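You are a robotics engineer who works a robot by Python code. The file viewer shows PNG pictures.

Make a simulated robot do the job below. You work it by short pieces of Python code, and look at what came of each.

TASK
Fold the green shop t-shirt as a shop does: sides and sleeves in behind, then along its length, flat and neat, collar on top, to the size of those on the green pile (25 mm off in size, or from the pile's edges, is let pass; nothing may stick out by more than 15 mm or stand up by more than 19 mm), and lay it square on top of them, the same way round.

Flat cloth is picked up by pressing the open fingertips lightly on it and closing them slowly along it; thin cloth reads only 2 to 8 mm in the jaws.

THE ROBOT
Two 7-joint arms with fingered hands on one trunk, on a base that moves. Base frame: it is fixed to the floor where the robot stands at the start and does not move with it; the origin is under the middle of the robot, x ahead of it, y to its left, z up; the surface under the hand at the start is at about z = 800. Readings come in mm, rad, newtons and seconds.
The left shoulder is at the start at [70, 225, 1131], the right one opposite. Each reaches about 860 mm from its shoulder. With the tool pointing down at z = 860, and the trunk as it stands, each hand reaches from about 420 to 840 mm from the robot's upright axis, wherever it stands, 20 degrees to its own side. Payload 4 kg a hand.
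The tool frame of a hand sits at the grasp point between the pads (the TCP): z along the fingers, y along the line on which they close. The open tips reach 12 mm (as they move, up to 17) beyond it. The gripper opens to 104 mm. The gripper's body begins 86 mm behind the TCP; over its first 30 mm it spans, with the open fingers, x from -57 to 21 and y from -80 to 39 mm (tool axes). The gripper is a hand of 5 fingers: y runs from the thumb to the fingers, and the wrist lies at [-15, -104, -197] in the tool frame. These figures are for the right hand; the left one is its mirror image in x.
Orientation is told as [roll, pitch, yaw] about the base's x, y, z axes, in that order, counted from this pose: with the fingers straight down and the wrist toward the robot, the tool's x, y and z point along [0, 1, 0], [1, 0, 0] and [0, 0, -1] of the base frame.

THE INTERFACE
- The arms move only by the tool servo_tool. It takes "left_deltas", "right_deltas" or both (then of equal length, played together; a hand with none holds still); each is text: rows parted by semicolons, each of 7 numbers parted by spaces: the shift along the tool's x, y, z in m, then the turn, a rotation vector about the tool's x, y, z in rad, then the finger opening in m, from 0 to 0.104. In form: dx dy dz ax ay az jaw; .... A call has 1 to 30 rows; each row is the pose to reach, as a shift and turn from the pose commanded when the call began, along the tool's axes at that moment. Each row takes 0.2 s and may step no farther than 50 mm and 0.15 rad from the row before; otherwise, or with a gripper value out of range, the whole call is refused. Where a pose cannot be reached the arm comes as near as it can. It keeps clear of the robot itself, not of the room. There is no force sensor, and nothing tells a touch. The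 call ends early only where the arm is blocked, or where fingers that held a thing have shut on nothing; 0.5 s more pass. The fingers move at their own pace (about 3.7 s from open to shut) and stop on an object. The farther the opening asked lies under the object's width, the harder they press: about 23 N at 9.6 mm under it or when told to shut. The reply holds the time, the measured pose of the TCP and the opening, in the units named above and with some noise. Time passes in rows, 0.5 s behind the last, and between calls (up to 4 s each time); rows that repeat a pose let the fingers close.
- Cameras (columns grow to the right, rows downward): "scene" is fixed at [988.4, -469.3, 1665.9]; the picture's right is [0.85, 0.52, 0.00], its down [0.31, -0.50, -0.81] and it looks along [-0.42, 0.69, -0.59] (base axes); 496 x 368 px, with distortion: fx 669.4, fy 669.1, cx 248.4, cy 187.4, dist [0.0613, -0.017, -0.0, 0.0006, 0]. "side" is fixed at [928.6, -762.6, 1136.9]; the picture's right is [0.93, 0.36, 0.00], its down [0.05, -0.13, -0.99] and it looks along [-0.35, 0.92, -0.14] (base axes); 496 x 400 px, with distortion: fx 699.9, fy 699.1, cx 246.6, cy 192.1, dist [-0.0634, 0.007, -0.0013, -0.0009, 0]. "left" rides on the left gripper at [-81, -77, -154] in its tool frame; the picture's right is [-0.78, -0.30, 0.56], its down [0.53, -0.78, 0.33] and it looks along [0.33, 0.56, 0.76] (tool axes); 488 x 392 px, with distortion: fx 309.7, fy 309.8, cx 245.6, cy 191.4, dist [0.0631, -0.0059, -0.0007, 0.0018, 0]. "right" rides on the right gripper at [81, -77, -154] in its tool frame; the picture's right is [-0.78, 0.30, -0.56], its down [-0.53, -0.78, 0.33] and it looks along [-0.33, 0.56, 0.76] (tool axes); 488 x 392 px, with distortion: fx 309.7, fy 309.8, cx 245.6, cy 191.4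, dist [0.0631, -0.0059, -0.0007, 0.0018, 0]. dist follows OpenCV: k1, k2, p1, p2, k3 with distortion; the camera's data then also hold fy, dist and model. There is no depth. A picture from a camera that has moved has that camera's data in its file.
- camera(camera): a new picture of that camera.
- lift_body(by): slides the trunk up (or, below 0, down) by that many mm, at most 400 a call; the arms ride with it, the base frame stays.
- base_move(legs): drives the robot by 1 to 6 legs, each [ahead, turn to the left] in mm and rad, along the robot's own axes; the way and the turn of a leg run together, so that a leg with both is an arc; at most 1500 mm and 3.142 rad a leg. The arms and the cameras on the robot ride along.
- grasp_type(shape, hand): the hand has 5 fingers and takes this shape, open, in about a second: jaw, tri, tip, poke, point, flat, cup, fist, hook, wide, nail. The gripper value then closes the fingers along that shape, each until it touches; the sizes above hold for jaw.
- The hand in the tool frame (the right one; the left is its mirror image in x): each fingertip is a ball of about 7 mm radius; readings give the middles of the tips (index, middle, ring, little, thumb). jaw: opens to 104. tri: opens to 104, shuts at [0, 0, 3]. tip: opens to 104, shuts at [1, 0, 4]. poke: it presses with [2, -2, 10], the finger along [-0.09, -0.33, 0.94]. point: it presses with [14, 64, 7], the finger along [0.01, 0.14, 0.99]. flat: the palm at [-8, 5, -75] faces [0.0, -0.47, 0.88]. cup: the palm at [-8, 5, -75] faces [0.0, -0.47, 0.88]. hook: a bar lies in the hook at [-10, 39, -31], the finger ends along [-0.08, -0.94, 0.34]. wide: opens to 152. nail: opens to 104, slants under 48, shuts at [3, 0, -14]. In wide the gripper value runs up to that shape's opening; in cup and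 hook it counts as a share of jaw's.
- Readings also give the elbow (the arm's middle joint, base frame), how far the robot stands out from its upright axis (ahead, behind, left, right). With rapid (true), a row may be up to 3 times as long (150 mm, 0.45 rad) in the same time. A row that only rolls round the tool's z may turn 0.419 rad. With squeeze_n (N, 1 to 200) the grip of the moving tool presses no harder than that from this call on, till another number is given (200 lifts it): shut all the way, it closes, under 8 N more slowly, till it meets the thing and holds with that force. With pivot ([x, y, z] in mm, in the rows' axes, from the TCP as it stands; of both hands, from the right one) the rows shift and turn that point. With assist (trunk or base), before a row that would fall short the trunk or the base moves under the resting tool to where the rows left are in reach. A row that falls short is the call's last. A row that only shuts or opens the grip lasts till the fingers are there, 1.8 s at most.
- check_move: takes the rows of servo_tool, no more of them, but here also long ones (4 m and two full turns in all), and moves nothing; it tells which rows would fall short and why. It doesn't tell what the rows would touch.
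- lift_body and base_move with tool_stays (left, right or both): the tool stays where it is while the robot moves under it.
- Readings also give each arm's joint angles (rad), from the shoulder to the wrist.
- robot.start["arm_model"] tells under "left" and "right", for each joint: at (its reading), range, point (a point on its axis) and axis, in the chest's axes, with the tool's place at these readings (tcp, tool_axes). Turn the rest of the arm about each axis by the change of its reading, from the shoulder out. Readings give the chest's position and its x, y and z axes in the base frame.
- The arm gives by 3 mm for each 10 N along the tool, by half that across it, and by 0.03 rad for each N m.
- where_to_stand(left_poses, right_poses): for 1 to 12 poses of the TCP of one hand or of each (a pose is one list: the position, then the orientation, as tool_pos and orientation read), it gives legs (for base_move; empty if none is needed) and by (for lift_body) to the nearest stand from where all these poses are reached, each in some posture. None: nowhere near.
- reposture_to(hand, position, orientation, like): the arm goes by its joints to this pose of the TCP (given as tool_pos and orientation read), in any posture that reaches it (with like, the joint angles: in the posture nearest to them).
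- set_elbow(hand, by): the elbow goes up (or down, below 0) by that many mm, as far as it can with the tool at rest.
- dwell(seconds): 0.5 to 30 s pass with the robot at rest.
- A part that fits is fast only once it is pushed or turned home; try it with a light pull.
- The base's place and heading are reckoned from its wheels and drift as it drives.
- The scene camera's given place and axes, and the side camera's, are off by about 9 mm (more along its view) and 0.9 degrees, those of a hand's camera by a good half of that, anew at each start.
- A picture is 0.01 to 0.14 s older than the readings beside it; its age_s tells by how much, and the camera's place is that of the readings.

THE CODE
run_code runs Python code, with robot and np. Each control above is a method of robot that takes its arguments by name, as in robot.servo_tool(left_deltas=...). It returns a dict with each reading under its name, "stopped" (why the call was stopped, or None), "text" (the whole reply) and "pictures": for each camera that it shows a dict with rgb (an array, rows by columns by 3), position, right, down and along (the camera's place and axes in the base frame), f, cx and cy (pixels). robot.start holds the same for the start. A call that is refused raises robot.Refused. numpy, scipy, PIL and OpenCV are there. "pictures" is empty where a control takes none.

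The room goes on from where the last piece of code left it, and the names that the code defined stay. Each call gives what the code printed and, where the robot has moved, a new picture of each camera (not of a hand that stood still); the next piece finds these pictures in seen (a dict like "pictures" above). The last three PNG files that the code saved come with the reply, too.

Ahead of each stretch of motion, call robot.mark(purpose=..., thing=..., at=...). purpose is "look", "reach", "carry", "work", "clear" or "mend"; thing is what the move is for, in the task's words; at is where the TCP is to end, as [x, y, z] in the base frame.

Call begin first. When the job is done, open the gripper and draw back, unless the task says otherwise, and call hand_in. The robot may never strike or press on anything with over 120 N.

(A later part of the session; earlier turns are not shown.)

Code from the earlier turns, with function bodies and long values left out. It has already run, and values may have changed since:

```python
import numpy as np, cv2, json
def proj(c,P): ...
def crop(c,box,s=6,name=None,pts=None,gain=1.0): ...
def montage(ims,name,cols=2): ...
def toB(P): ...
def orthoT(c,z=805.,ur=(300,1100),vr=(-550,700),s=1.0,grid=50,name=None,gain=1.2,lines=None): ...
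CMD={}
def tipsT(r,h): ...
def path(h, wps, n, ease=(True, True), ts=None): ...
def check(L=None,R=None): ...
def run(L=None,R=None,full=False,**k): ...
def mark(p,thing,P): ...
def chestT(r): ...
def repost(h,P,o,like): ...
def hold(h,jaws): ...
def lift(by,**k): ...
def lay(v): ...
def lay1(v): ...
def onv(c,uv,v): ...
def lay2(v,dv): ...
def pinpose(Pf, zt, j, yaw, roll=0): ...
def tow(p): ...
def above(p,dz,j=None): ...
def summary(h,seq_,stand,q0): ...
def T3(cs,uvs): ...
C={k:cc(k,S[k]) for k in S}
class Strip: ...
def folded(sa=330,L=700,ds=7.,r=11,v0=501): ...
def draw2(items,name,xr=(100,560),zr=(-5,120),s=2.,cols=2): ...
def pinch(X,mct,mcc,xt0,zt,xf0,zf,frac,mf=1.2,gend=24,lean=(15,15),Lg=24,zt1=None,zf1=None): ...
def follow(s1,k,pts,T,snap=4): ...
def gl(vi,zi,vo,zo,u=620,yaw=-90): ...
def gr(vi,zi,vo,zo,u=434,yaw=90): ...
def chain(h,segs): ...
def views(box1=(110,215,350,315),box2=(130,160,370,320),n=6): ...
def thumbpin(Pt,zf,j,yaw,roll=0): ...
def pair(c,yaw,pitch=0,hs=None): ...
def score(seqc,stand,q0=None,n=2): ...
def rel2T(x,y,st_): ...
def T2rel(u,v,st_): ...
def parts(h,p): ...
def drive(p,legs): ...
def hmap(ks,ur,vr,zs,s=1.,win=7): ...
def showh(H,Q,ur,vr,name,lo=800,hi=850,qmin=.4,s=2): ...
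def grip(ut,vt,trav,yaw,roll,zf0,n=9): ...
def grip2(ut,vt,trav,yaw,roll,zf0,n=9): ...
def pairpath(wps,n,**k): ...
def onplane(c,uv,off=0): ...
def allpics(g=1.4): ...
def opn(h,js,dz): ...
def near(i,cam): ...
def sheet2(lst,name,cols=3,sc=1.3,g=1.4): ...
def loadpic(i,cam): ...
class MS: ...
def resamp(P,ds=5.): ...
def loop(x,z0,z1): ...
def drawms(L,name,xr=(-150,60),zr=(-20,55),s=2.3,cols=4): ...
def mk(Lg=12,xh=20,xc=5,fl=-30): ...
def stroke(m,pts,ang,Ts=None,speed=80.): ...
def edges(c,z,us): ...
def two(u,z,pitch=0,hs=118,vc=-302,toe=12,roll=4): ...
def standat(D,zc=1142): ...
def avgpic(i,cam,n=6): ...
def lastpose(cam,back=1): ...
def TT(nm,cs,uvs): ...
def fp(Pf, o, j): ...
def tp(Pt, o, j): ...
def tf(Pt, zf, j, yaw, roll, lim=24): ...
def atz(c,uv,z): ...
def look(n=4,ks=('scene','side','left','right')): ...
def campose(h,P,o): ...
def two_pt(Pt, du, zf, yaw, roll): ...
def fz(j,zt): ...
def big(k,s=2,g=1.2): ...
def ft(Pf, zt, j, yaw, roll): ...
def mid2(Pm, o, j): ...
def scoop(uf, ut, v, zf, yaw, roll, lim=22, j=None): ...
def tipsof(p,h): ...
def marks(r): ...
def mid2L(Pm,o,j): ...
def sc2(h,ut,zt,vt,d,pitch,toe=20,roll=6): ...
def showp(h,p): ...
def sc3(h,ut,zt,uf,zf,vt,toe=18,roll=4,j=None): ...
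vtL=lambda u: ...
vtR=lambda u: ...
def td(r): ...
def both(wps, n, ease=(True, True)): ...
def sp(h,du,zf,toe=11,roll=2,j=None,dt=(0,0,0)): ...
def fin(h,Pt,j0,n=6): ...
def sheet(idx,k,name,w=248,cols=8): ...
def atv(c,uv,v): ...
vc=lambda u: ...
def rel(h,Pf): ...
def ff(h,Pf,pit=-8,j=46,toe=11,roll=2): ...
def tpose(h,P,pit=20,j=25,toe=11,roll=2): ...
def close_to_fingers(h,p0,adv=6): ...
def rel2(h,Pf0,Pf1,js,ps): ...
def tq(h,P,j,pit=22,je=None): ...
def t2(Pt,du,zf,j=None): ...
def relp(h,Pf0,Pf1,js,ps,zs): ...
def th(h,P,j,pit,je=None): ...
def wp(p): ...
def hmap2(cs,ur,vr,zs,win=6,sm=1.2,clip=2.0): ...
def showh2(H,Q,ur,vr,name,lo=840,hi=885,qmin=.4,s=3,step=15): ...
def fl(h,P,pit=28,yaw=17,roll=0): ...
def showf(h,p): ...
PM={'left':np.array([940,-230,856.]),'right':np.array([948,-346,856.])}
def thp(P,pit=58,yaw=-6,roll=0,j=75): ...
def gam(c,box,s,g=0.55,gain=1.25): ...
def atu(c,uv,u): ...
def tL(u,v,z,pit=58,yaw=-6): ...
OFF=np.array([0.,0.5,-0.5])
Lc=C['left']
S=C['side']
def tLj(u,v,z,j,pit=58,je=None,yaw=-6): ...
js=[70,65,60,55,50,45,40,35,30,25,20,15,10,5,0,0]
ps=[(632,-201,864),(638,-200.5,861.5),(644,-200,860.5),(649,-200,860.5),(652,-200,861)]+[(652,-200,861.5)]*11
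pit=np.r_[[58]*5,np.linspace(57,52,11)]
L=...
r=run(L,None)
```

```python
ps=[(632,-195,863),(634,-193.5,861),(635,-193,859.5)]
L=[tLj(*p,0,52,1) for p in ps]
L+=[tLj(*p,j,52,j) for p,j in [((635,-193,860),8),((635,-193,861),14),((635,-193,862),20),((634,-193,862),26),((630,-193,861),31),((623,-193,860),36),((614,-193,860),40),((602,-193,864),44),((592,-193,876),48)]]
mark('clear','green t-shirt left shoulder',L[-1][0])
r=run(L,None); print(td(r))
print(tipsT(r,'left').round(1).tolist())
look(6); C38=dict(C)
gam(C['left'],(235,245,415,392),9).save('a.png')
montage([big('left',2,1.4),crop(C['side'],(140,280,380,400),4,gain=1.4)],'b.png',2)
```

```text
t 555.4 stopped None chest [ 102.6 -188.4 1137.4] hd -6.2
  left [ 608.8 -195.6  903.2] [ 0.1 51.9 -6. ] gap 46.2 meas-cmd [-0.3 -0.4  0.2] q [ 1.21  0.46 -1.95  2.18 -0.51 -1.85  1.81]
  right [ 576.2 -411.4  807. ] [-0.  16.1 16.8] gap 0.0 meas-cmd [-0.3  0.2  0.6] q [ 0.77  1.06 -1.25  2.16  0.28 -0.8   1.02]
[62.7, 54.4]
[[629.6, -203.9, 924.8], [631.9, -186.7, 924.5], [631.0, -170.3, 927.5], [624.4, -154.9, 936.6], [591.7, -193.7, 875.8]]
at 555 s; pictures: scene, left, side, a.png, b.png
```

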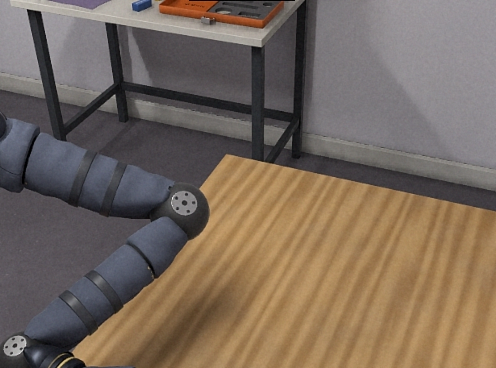

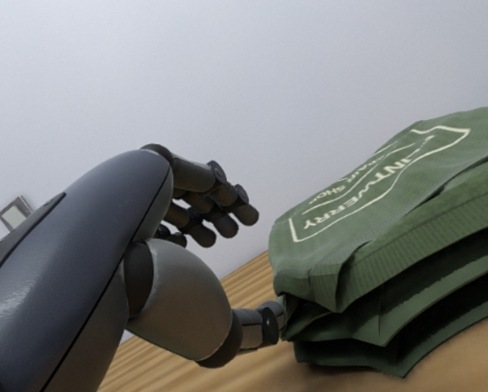

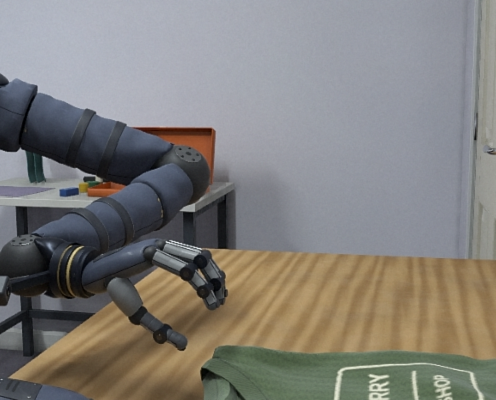

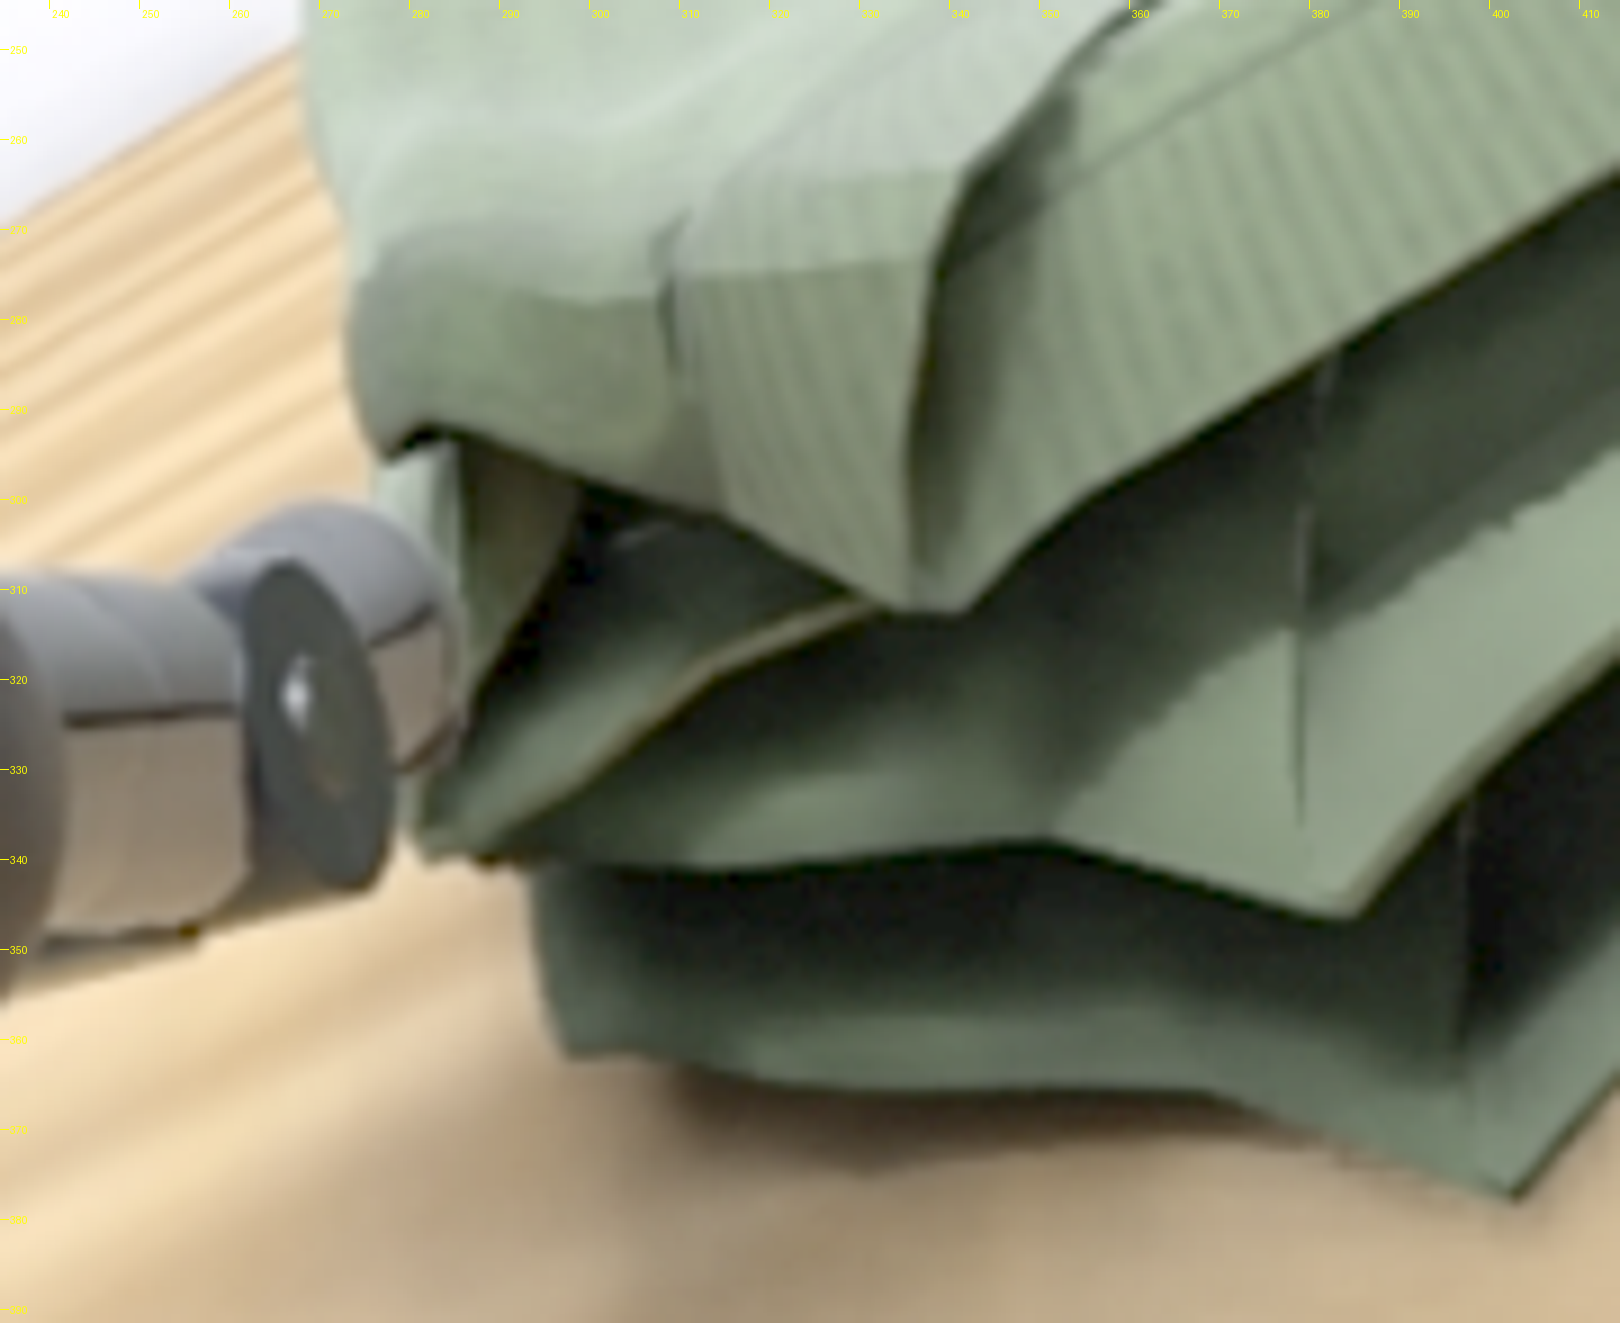

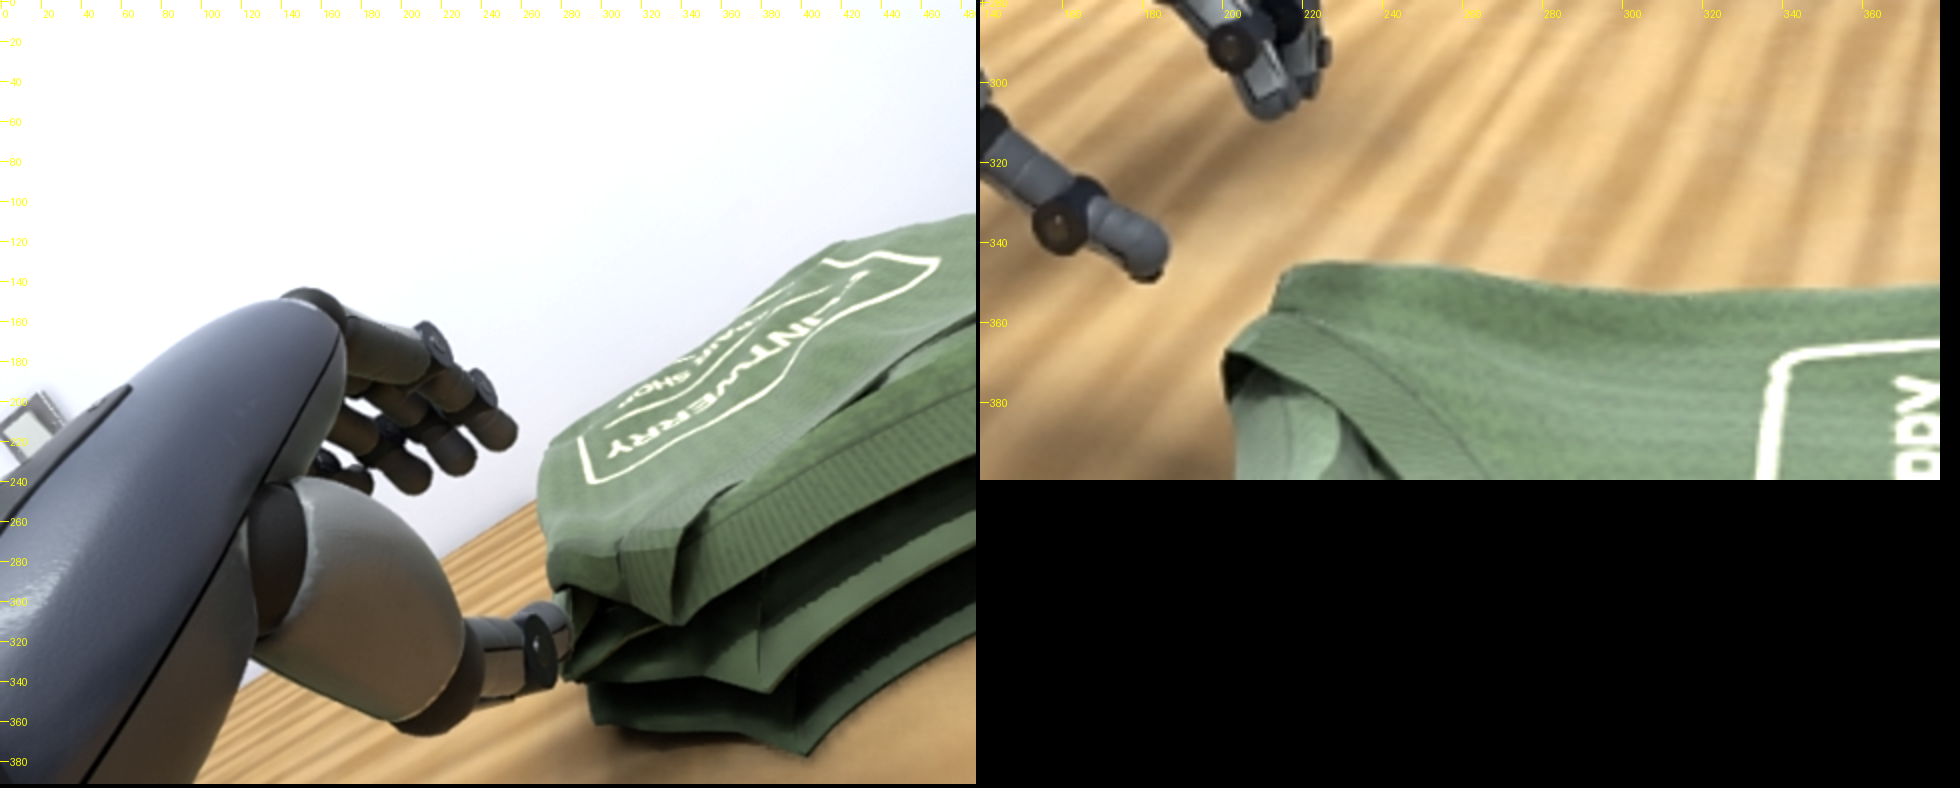

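```python
L=path('left',[((600,-196,945),(-1,36,-7),60),((640,-200,1025),(-4,-10,-10),104)],14)
a=fl('right',(672,-394,880),16,17)
R=path('right',[wp(a),((640,-397,1025),(4,-10,10),104)],14)
check(L,R)
r=run(L,R)
r=robot.grasp_type(shape='flat',hand='left')
look(6); C39=dict(C)
montage([big('left',2),big('right',2)],'b.png',2)
ur,vr=(570,890),(-460,-140)
H,Q=hmap2([C['left'],C['right']],ur,vr,np.arange(826,895,1.))
montage([showh2(H,Q,ur,vr,None),crop(C['side'],(170,280,490,400),3,gain=1.3)],'a.png',2)
montage([orthoT(C[k],855,(570,950),(-460,-140),3,grid=25,gain=1.6) for k in('left','right')],'c.png',2)
```

```text
left 14 rows, max step 13.3 mm 0.107 rad
right 14 rows, max step 23.7 mm 0.074 rad
every row is in reach
left fingertips at the last pose, as now bent (base frame): [[698.0, -95.0, 1016.0], [698.0, -78.0, 1015.0], [700.0, -61.0, 1018.0], [703.0, -45.0, 1028.0], [637.0, -89.0, 1028.0]]
right fingertips at the last pose, as now bent (base frame): [[791.0, -240.0, 1033.0], [807.0, -258.0, 1024.0], [807.0, -281.0, 1029.0], [796.0, -310.0, 1043.0], [749.0, -227.0, 1064.0]]
t 558.6 stopped None chest [ 103.  -188.2 1138.8] hd -6.2
  left [ 640.  -200.  1025.5] [ -4.2 -10.3 -10.1] gap 101.0 meas-cmd [-0.  -0.   0.5] q [ 1.52  0.47 -1.2   1.78  1.18 -1.69  1.17]
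  right [ 640.3 -397.  1025. ] [  4.1 -10.2   9.9] gap 0.0 meas-cmd [ 0.3 -0.  -0. ] q [ 1.48  0.72 -1.14  1.74  1.3  -1.55  0.71]
at 560 s; pictures: scene, right, left, side, b.png, a.png, c.png
```

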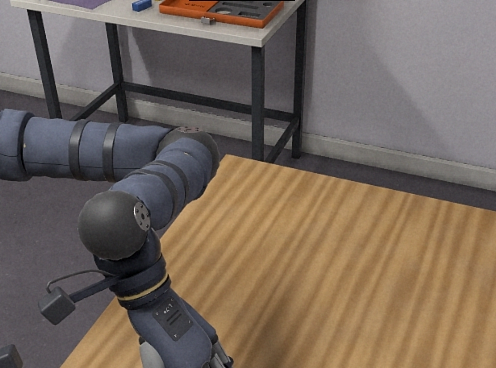

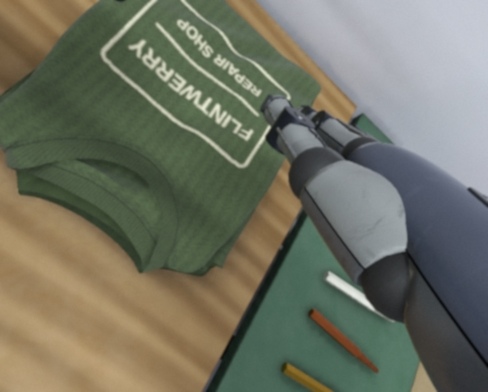

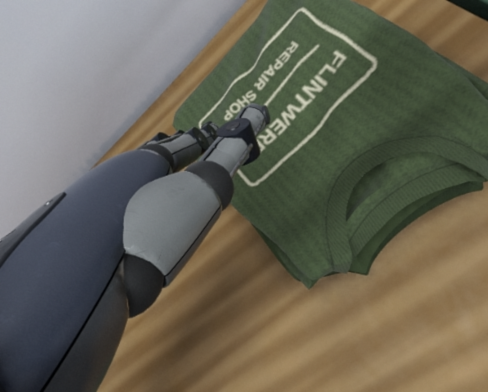

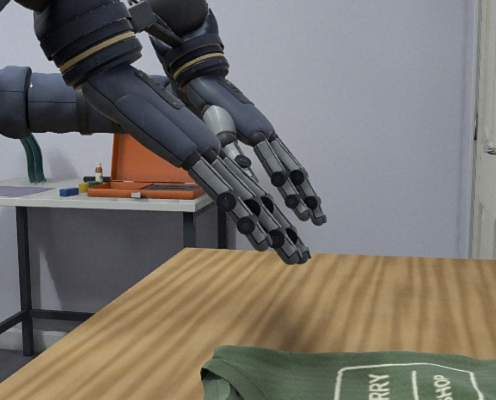

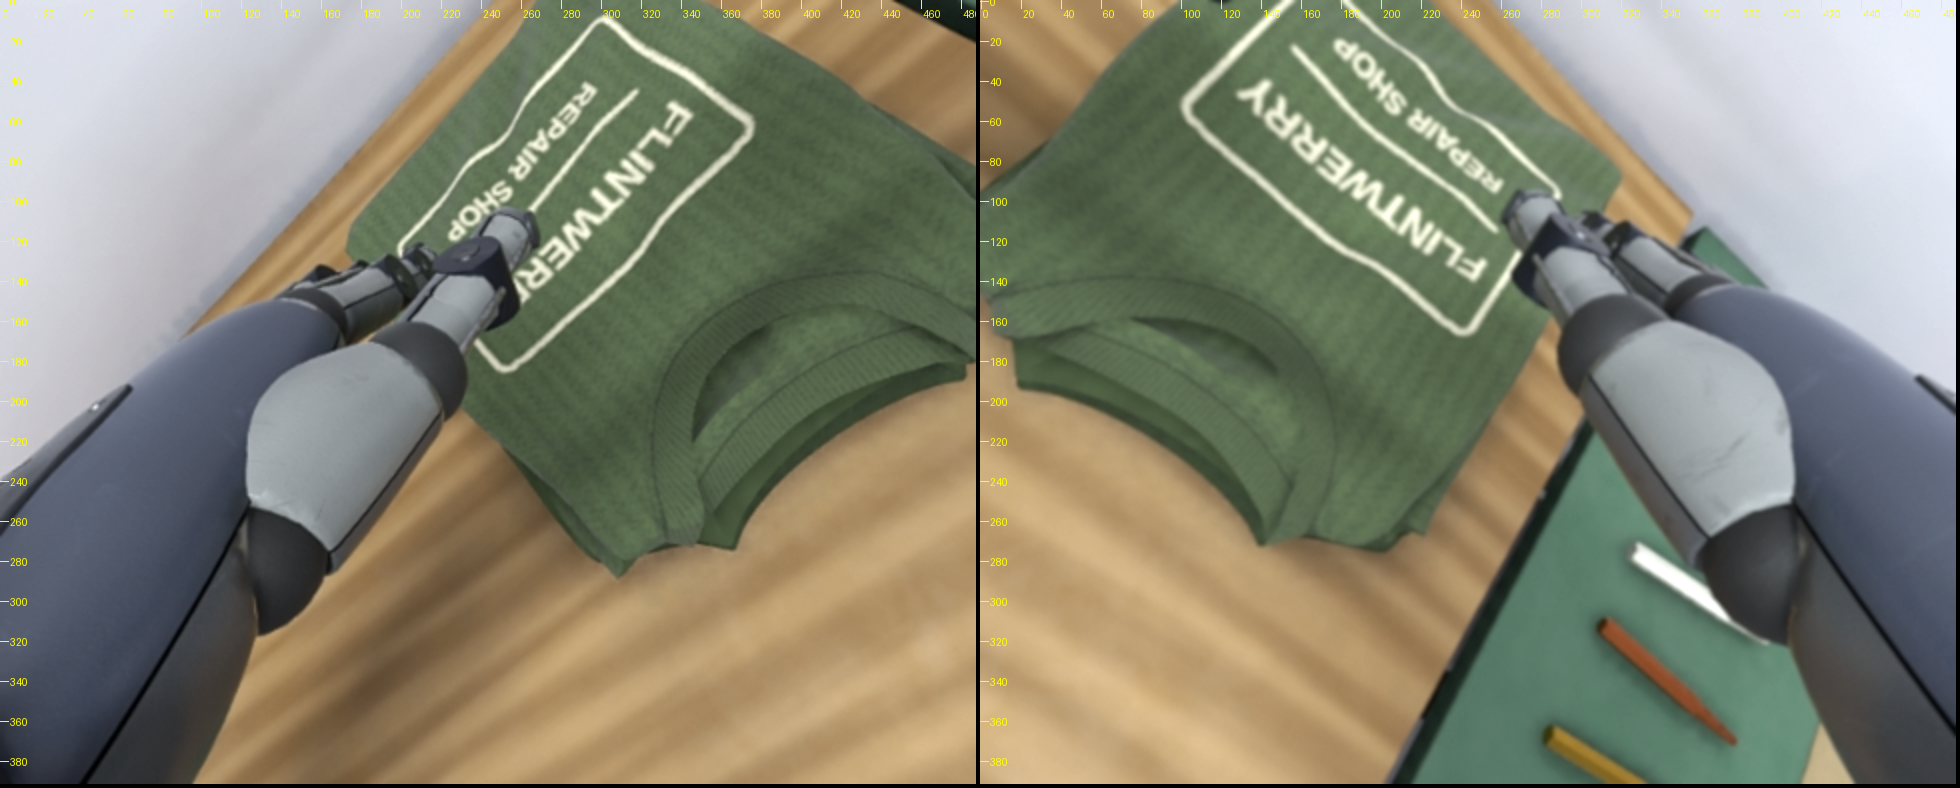

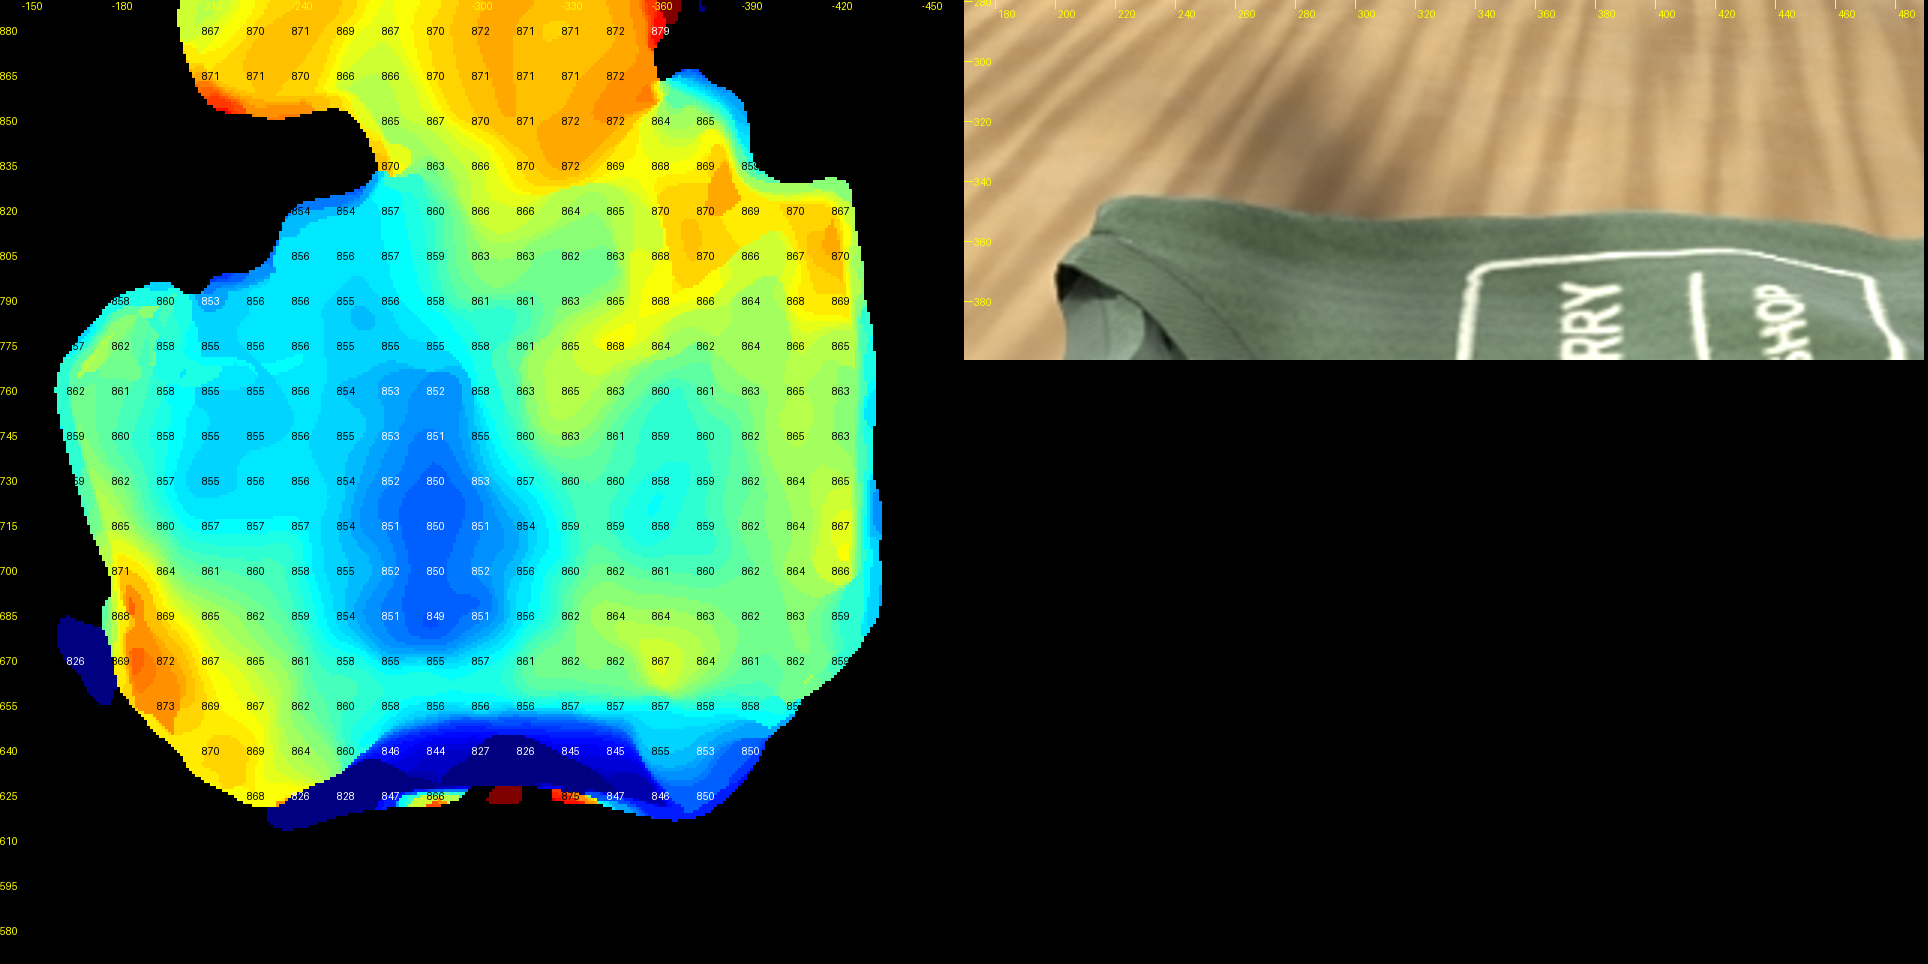

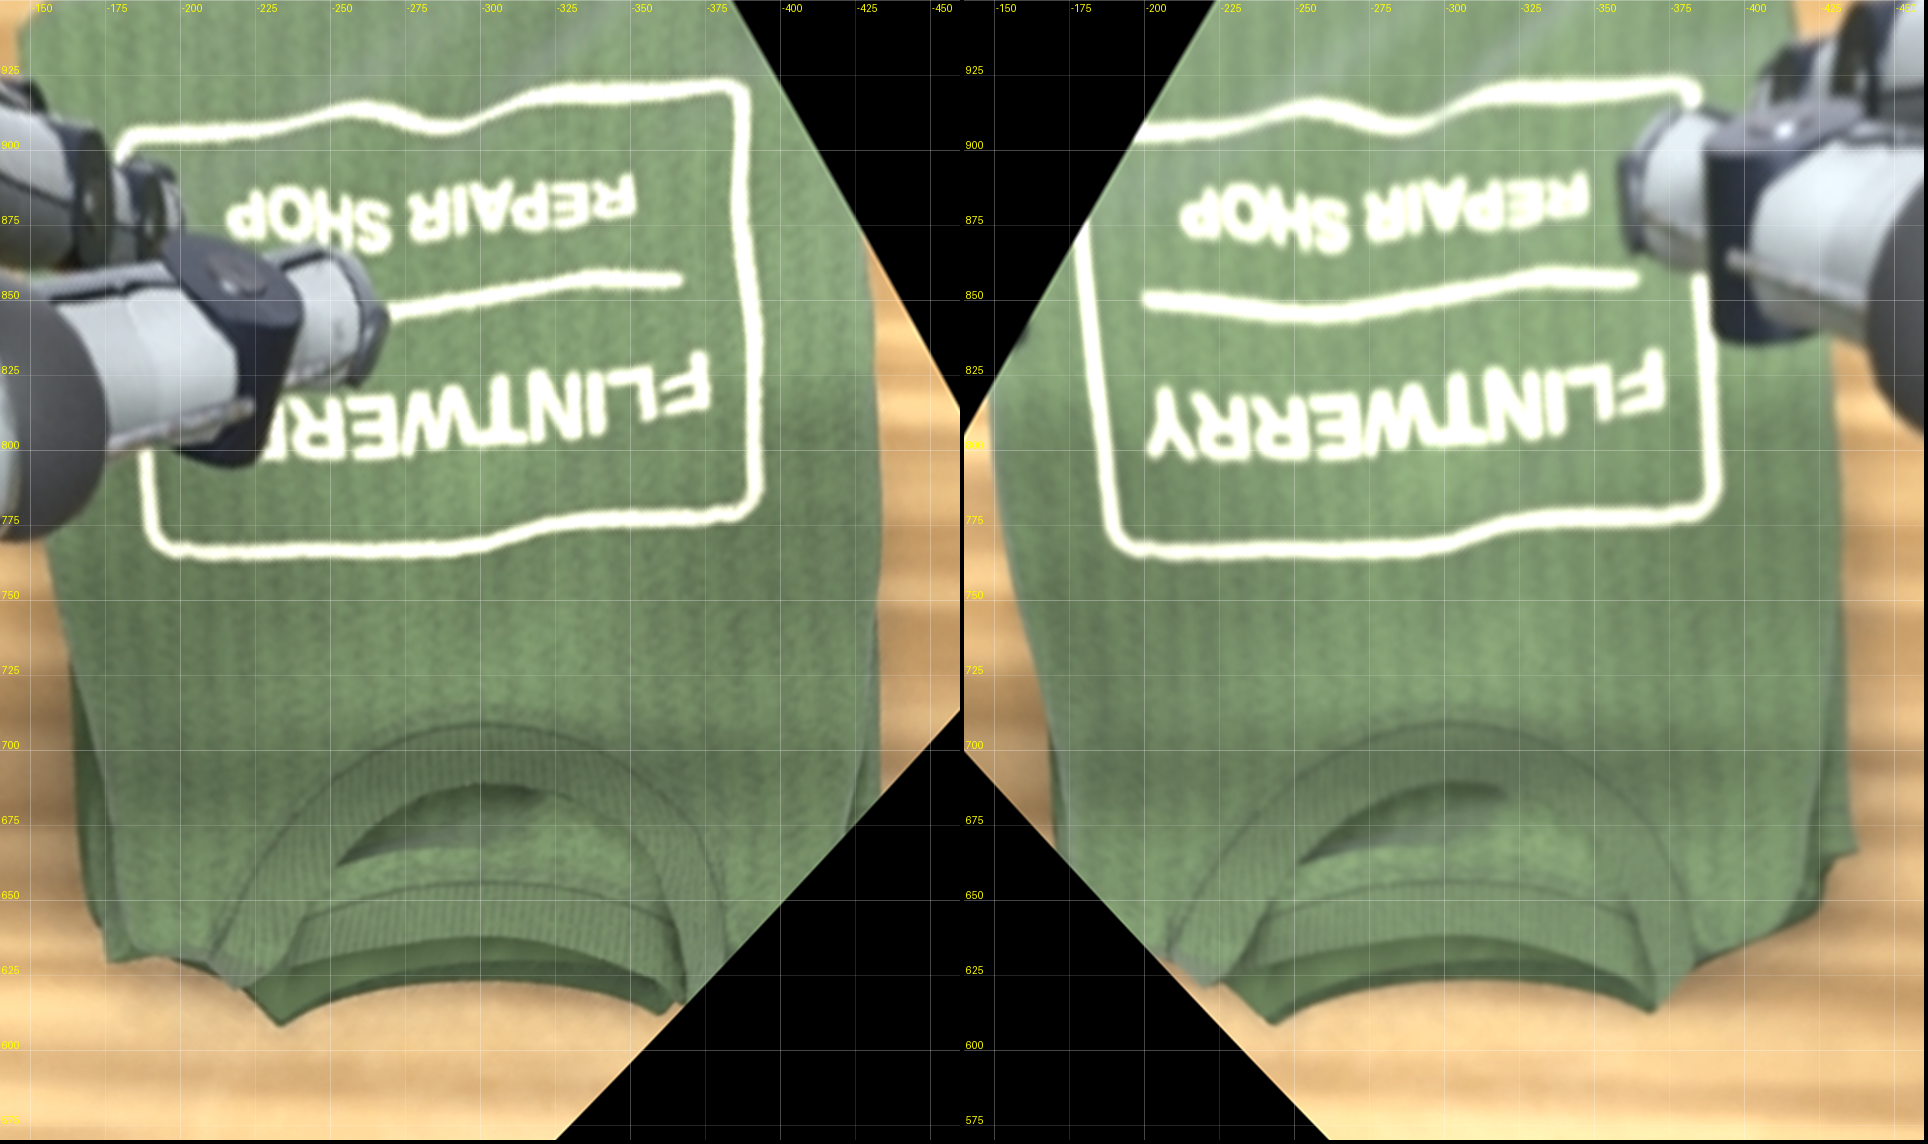

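```python
PA={'left':np.array([712,-220,857.]),'right':np.array([728,-380,857.])}; YF={'left':-14,'right':17}
rows={}
for h in PA:
    CMD[h][2]=104.
    a=fl(h,PA[h]+[0,0,60],24,YF[h]); b=fl(h,PA[h]+[0,0,30],30,YF[h])
    A=path(h,[wp(a),wp(b)],9,(True,False))
    rows[h]=A+[fl(h,PA[h]+[0,0,z],30,YF[h]) for z in(21,13,7,3,0,-1,-1,-1,-1,-1)]
    showf(h,rows[h][-1])
check(rows['left'],rows['right'])
mark('work','pat the green t-shirt flat',rows['right'][-1][0])
r=run(rows['left'],rows['right'])
for h in PM: print(h,tipsT(r,h).round(1).tolist(), r[h+'_elbow'])
look(2)
montage([big('left',2),big('right',2)],'b.png',2)
crop(C['side'],(0,250,496,400),4,'a.png',gain=1.3)
```

```text
left [ 630. -211.  786.] {'idx': [695, -239, 856], 'mid': [712, -220, 856], 'ring': [708, -197, 856], 'lit': [689, -168, 855], 'th': [646, -255, 856], 'palm': [599, -195, 854], 'cam': [471, -255, 881], 'wrist': [450, -151, 905]}
right [ 646. -393.  786.] {'idx': [710, -361, 856], 'mid': [728, -380, 856], 'ring': [725, -403, 856], 'lit': [707, -433, 855], 'th': [660, -348, 856], 'palm': [617, -411, 854], 'cam': [485, -358, 881], 'wrist': [470, -463, 905]}
left 19 rows, max step 30.7 mm 0.102 rad
right 19 rows, max step 30.7 mm 0.104 rad
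every row is in reach
left fingertips at the last pose, as now bent (base frame): [[728.0, -117.0, 849.0], [741.0, -96.0, 852.0], [733.0, -75.0, 848.0], [710.0, -52.0, 848.0], [679.0, -150.0, 851.0]]
right fingertips at the last pose, as now bent (base frame): [[765.0, -235.0, 855.0], [785.0, -251.0, 857.0], [786.0, -274.0, 856.0], [774.0, -306.0, 856.0], [711.0, -231.0, 855.0]]
t 563.8 stopped None chest [ 102.5 -188.2 1137.5] hd -6.2
  left [ 629.1 -211.   787. ] [ -0.   30.2 -13.9] gap 0.0 meas-cmd [-0.6 -0.1  0.6] q [ 1.01  0.54 -1.74  1.98 -0.27 -1.35  1.7 ]
  right [ 645.9 -393.1  786.8] [ 0.  30.  17.1] gap 95.8 meas-cmd [-0.4  0.4  0.4] q [ 0.6   0.89 -1.13  1.92 -0.11 -0.58  1.17]
left [[695.5, -240.2, 856.2], [710.6, -218.7, 857.6], [708.1, -196.9, 856.7], [688.1, -169.0, 853.6], [644.2, -256.5, 856.4]] [433.0, 227.0, 978.0]
right [[709.5, -360.1, 856.1], [727.0, -379.1, 857.5], [723.9, -403.3, 857.3], [707.7, -431.5, 856.0], [657.6, -348.1, 855.8]] [365.0, -624.0, 959.0]
at 564 s; pictures: scene, right, left, side, b.png, a.png
```

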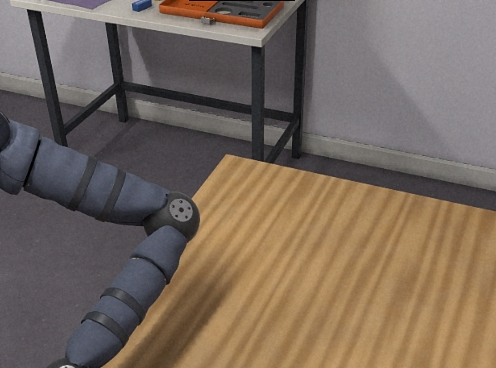

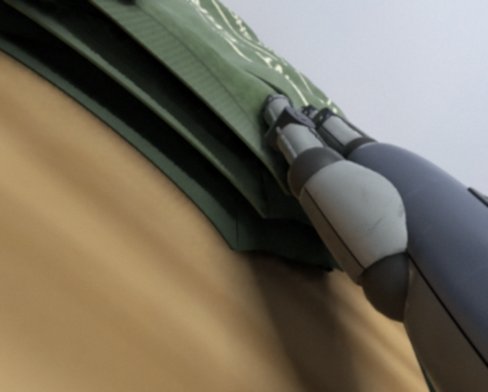

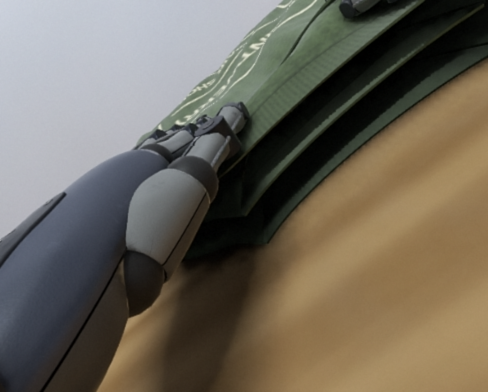

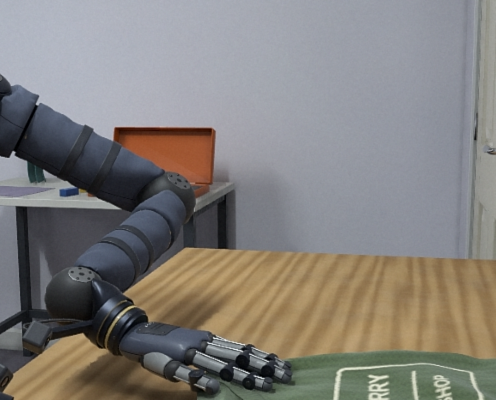

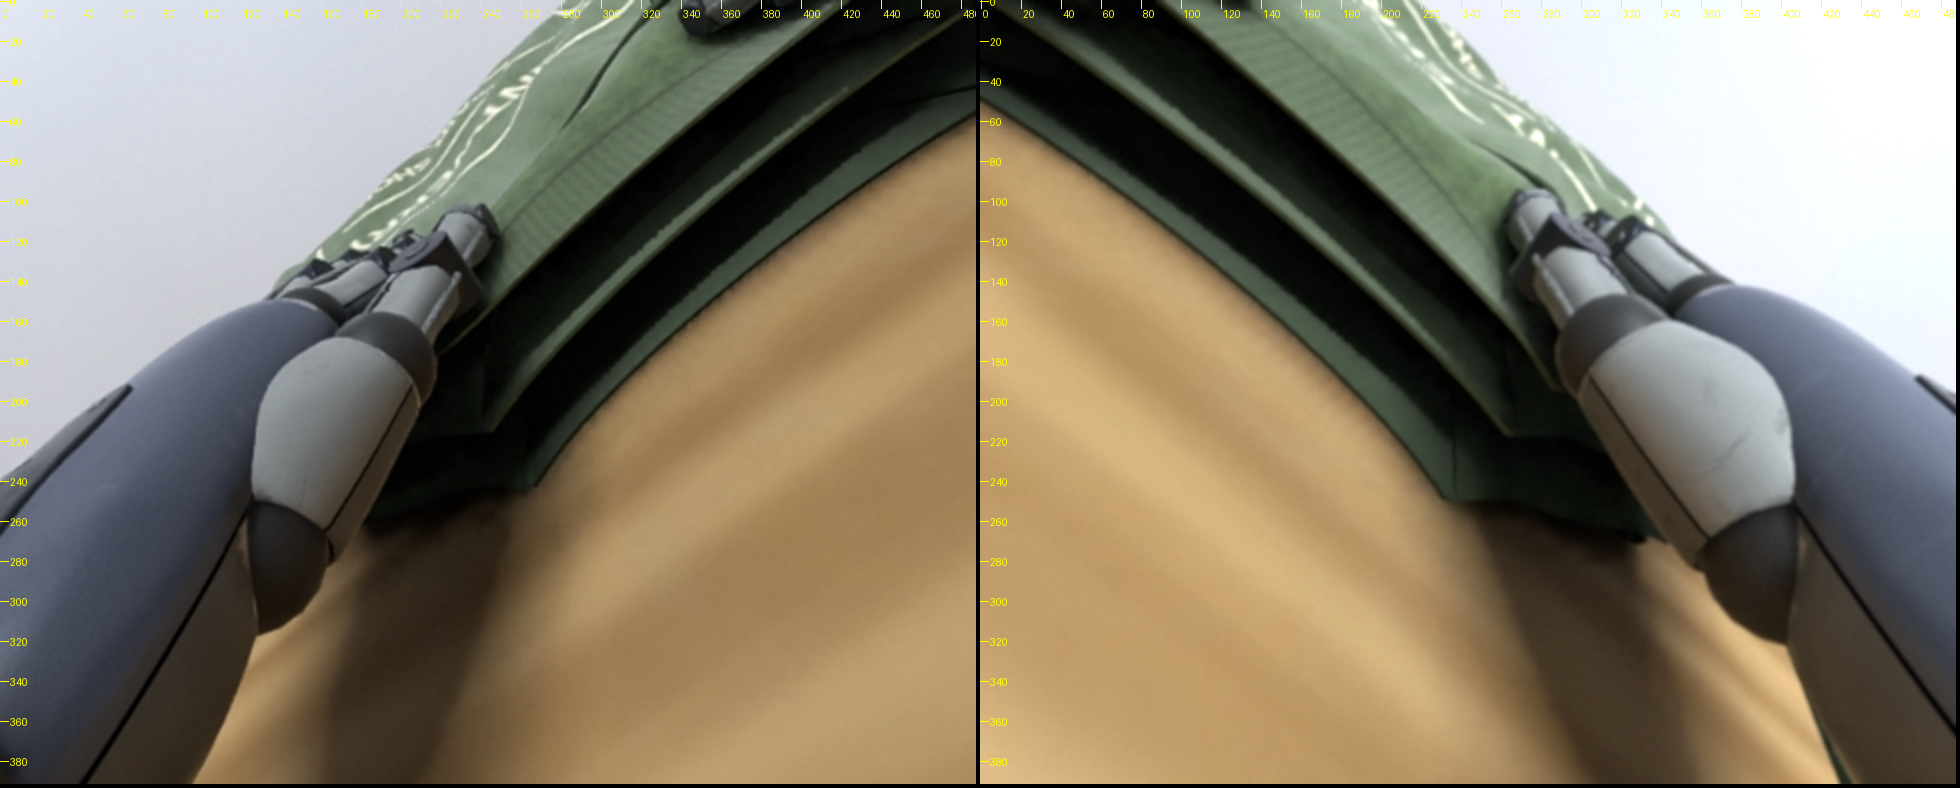

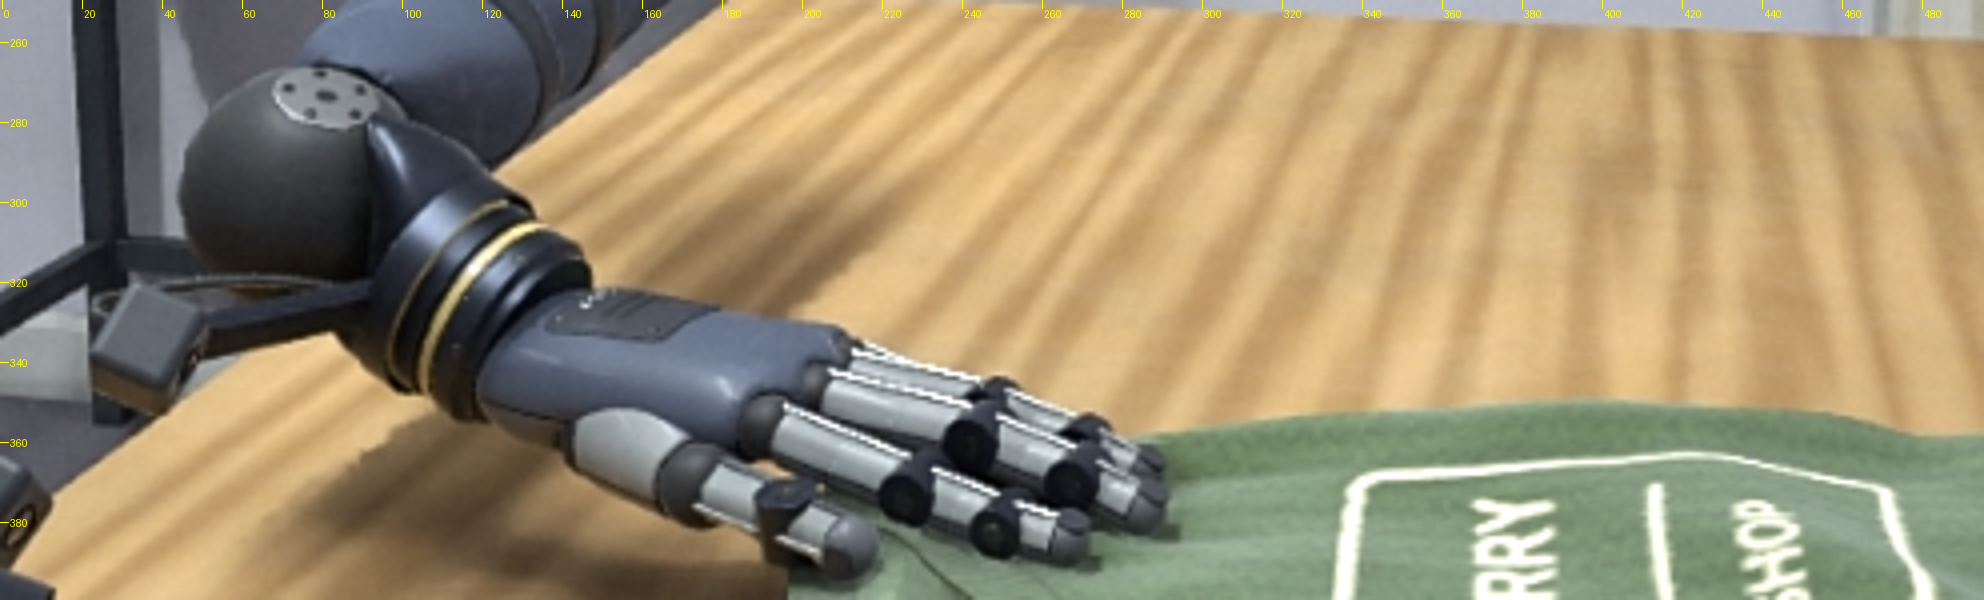

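```python
rows={}
for h,s in(('left',-1),('right',1)):
    A=[fl(h,PA[h]+[0,0,z],30,YF[h]) for z in(-3,-4,-4,-4,-4,-4,-4,-4,-4,-4)]
    rows[h]=A
r=run(rows['left'],rows['right'])
for h,s in(('left',-1),('right',1)):
    a=fl(h,PA[h]+[0,0,20],30,YF[h]); b=fl(h,PA[h]+[25,0,65],22,YF[h])
    rows[h]=path(h,[wp(a),wp(b),((760,-292-s*98,1030),(4*s,-10,10*s),104)],14)
check(rows['left'],rows['right'])
mark('reach','green t-shirt far third',rows['right'][-1][0])
r=run(rows['left'],rows['right'])
look(6); C40=dict(C)
montage([big('left',2),big('right',2)],'b.png',2)
ur,vr=(660,1000),(-450,-130)
H,Q=hmap2([C['left'],C['right']],ur,vr,np.arange(836,895,1.))
montage([showh2(H,Q,ur,vr,None),crop(C['side'],(170,280,490,400),3,gain=1.3)],'a.png',2)
montage([orthoT(C[k],862,(600,1000),(-450,-130),3,grid=25,gain=1.5) for k in('left','right')],'c.png',2)
```

```text
t 566.9 stopped None chest [ 102.2 -188.2 1137.5] hd -6.2
  left [ 629.2 -211.2  784.8] [  0.   30.4 -13.9] gap 95.8 meas-cmd [-0.5 -0.4  1.4] q [ 1.    0.54 -1.74  1.97 -0.28 -1.35  1.7 ]
  right [ 645.4 -393.2  785.4] [ 0.  30.2 17. ] gap 0.0 meas-cmd [-0.8  0.3  2. ] q [ 0.59  0.88 -1.12  1.92 -0.13 -0.57  1.18]
left 14 rows, max step 25.6 mm 0.078 rad
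right 14 rows, max step 25.1 mm 0.077 rad
every row is in reach
left fingertips at the last pose, as now bent (base frame): [[885.0, -74.0, 1039.0], [894.0, -52.0, 1030.0], [885.0, -30.0, 1035.0], [864.0, -7.0, 1046.0], [850.0, -101.0, 1069.0]]
right fingertips at the last pose, as now bent (base frame): [[910.0, -213.0, 1038.0], [924.0, -231.0, 1029.0], [924.0, -255.0, 1034.0], [914.0, -283.0, 1048.0], [866.0, -200.0, 1069.0]]
t 570.2 stopped None chest [ 103.1 -188.2 1134.9] hd -6.2
  left [ 759.8 -194.5 1030.1] [ -4.  -10.2 -10.3] gap 0.0 meas-cmd [-0.2 -0.5  0.1] q [ 1.61  0.35 -1.29  1.25  1.21 -1.5   0.83]
  right [ 759.9 -389.6 1029.9] [  4.3 -10.   10.1] gap 95.8 meas-cmd [-0.1  0.4 -0.1] q [ 1.59  0.43 -1.23  1.14  1.31 -1.43  0.42]
at 570 s; pictures: scene, right, left, side, b.png, a.png, c.png
```

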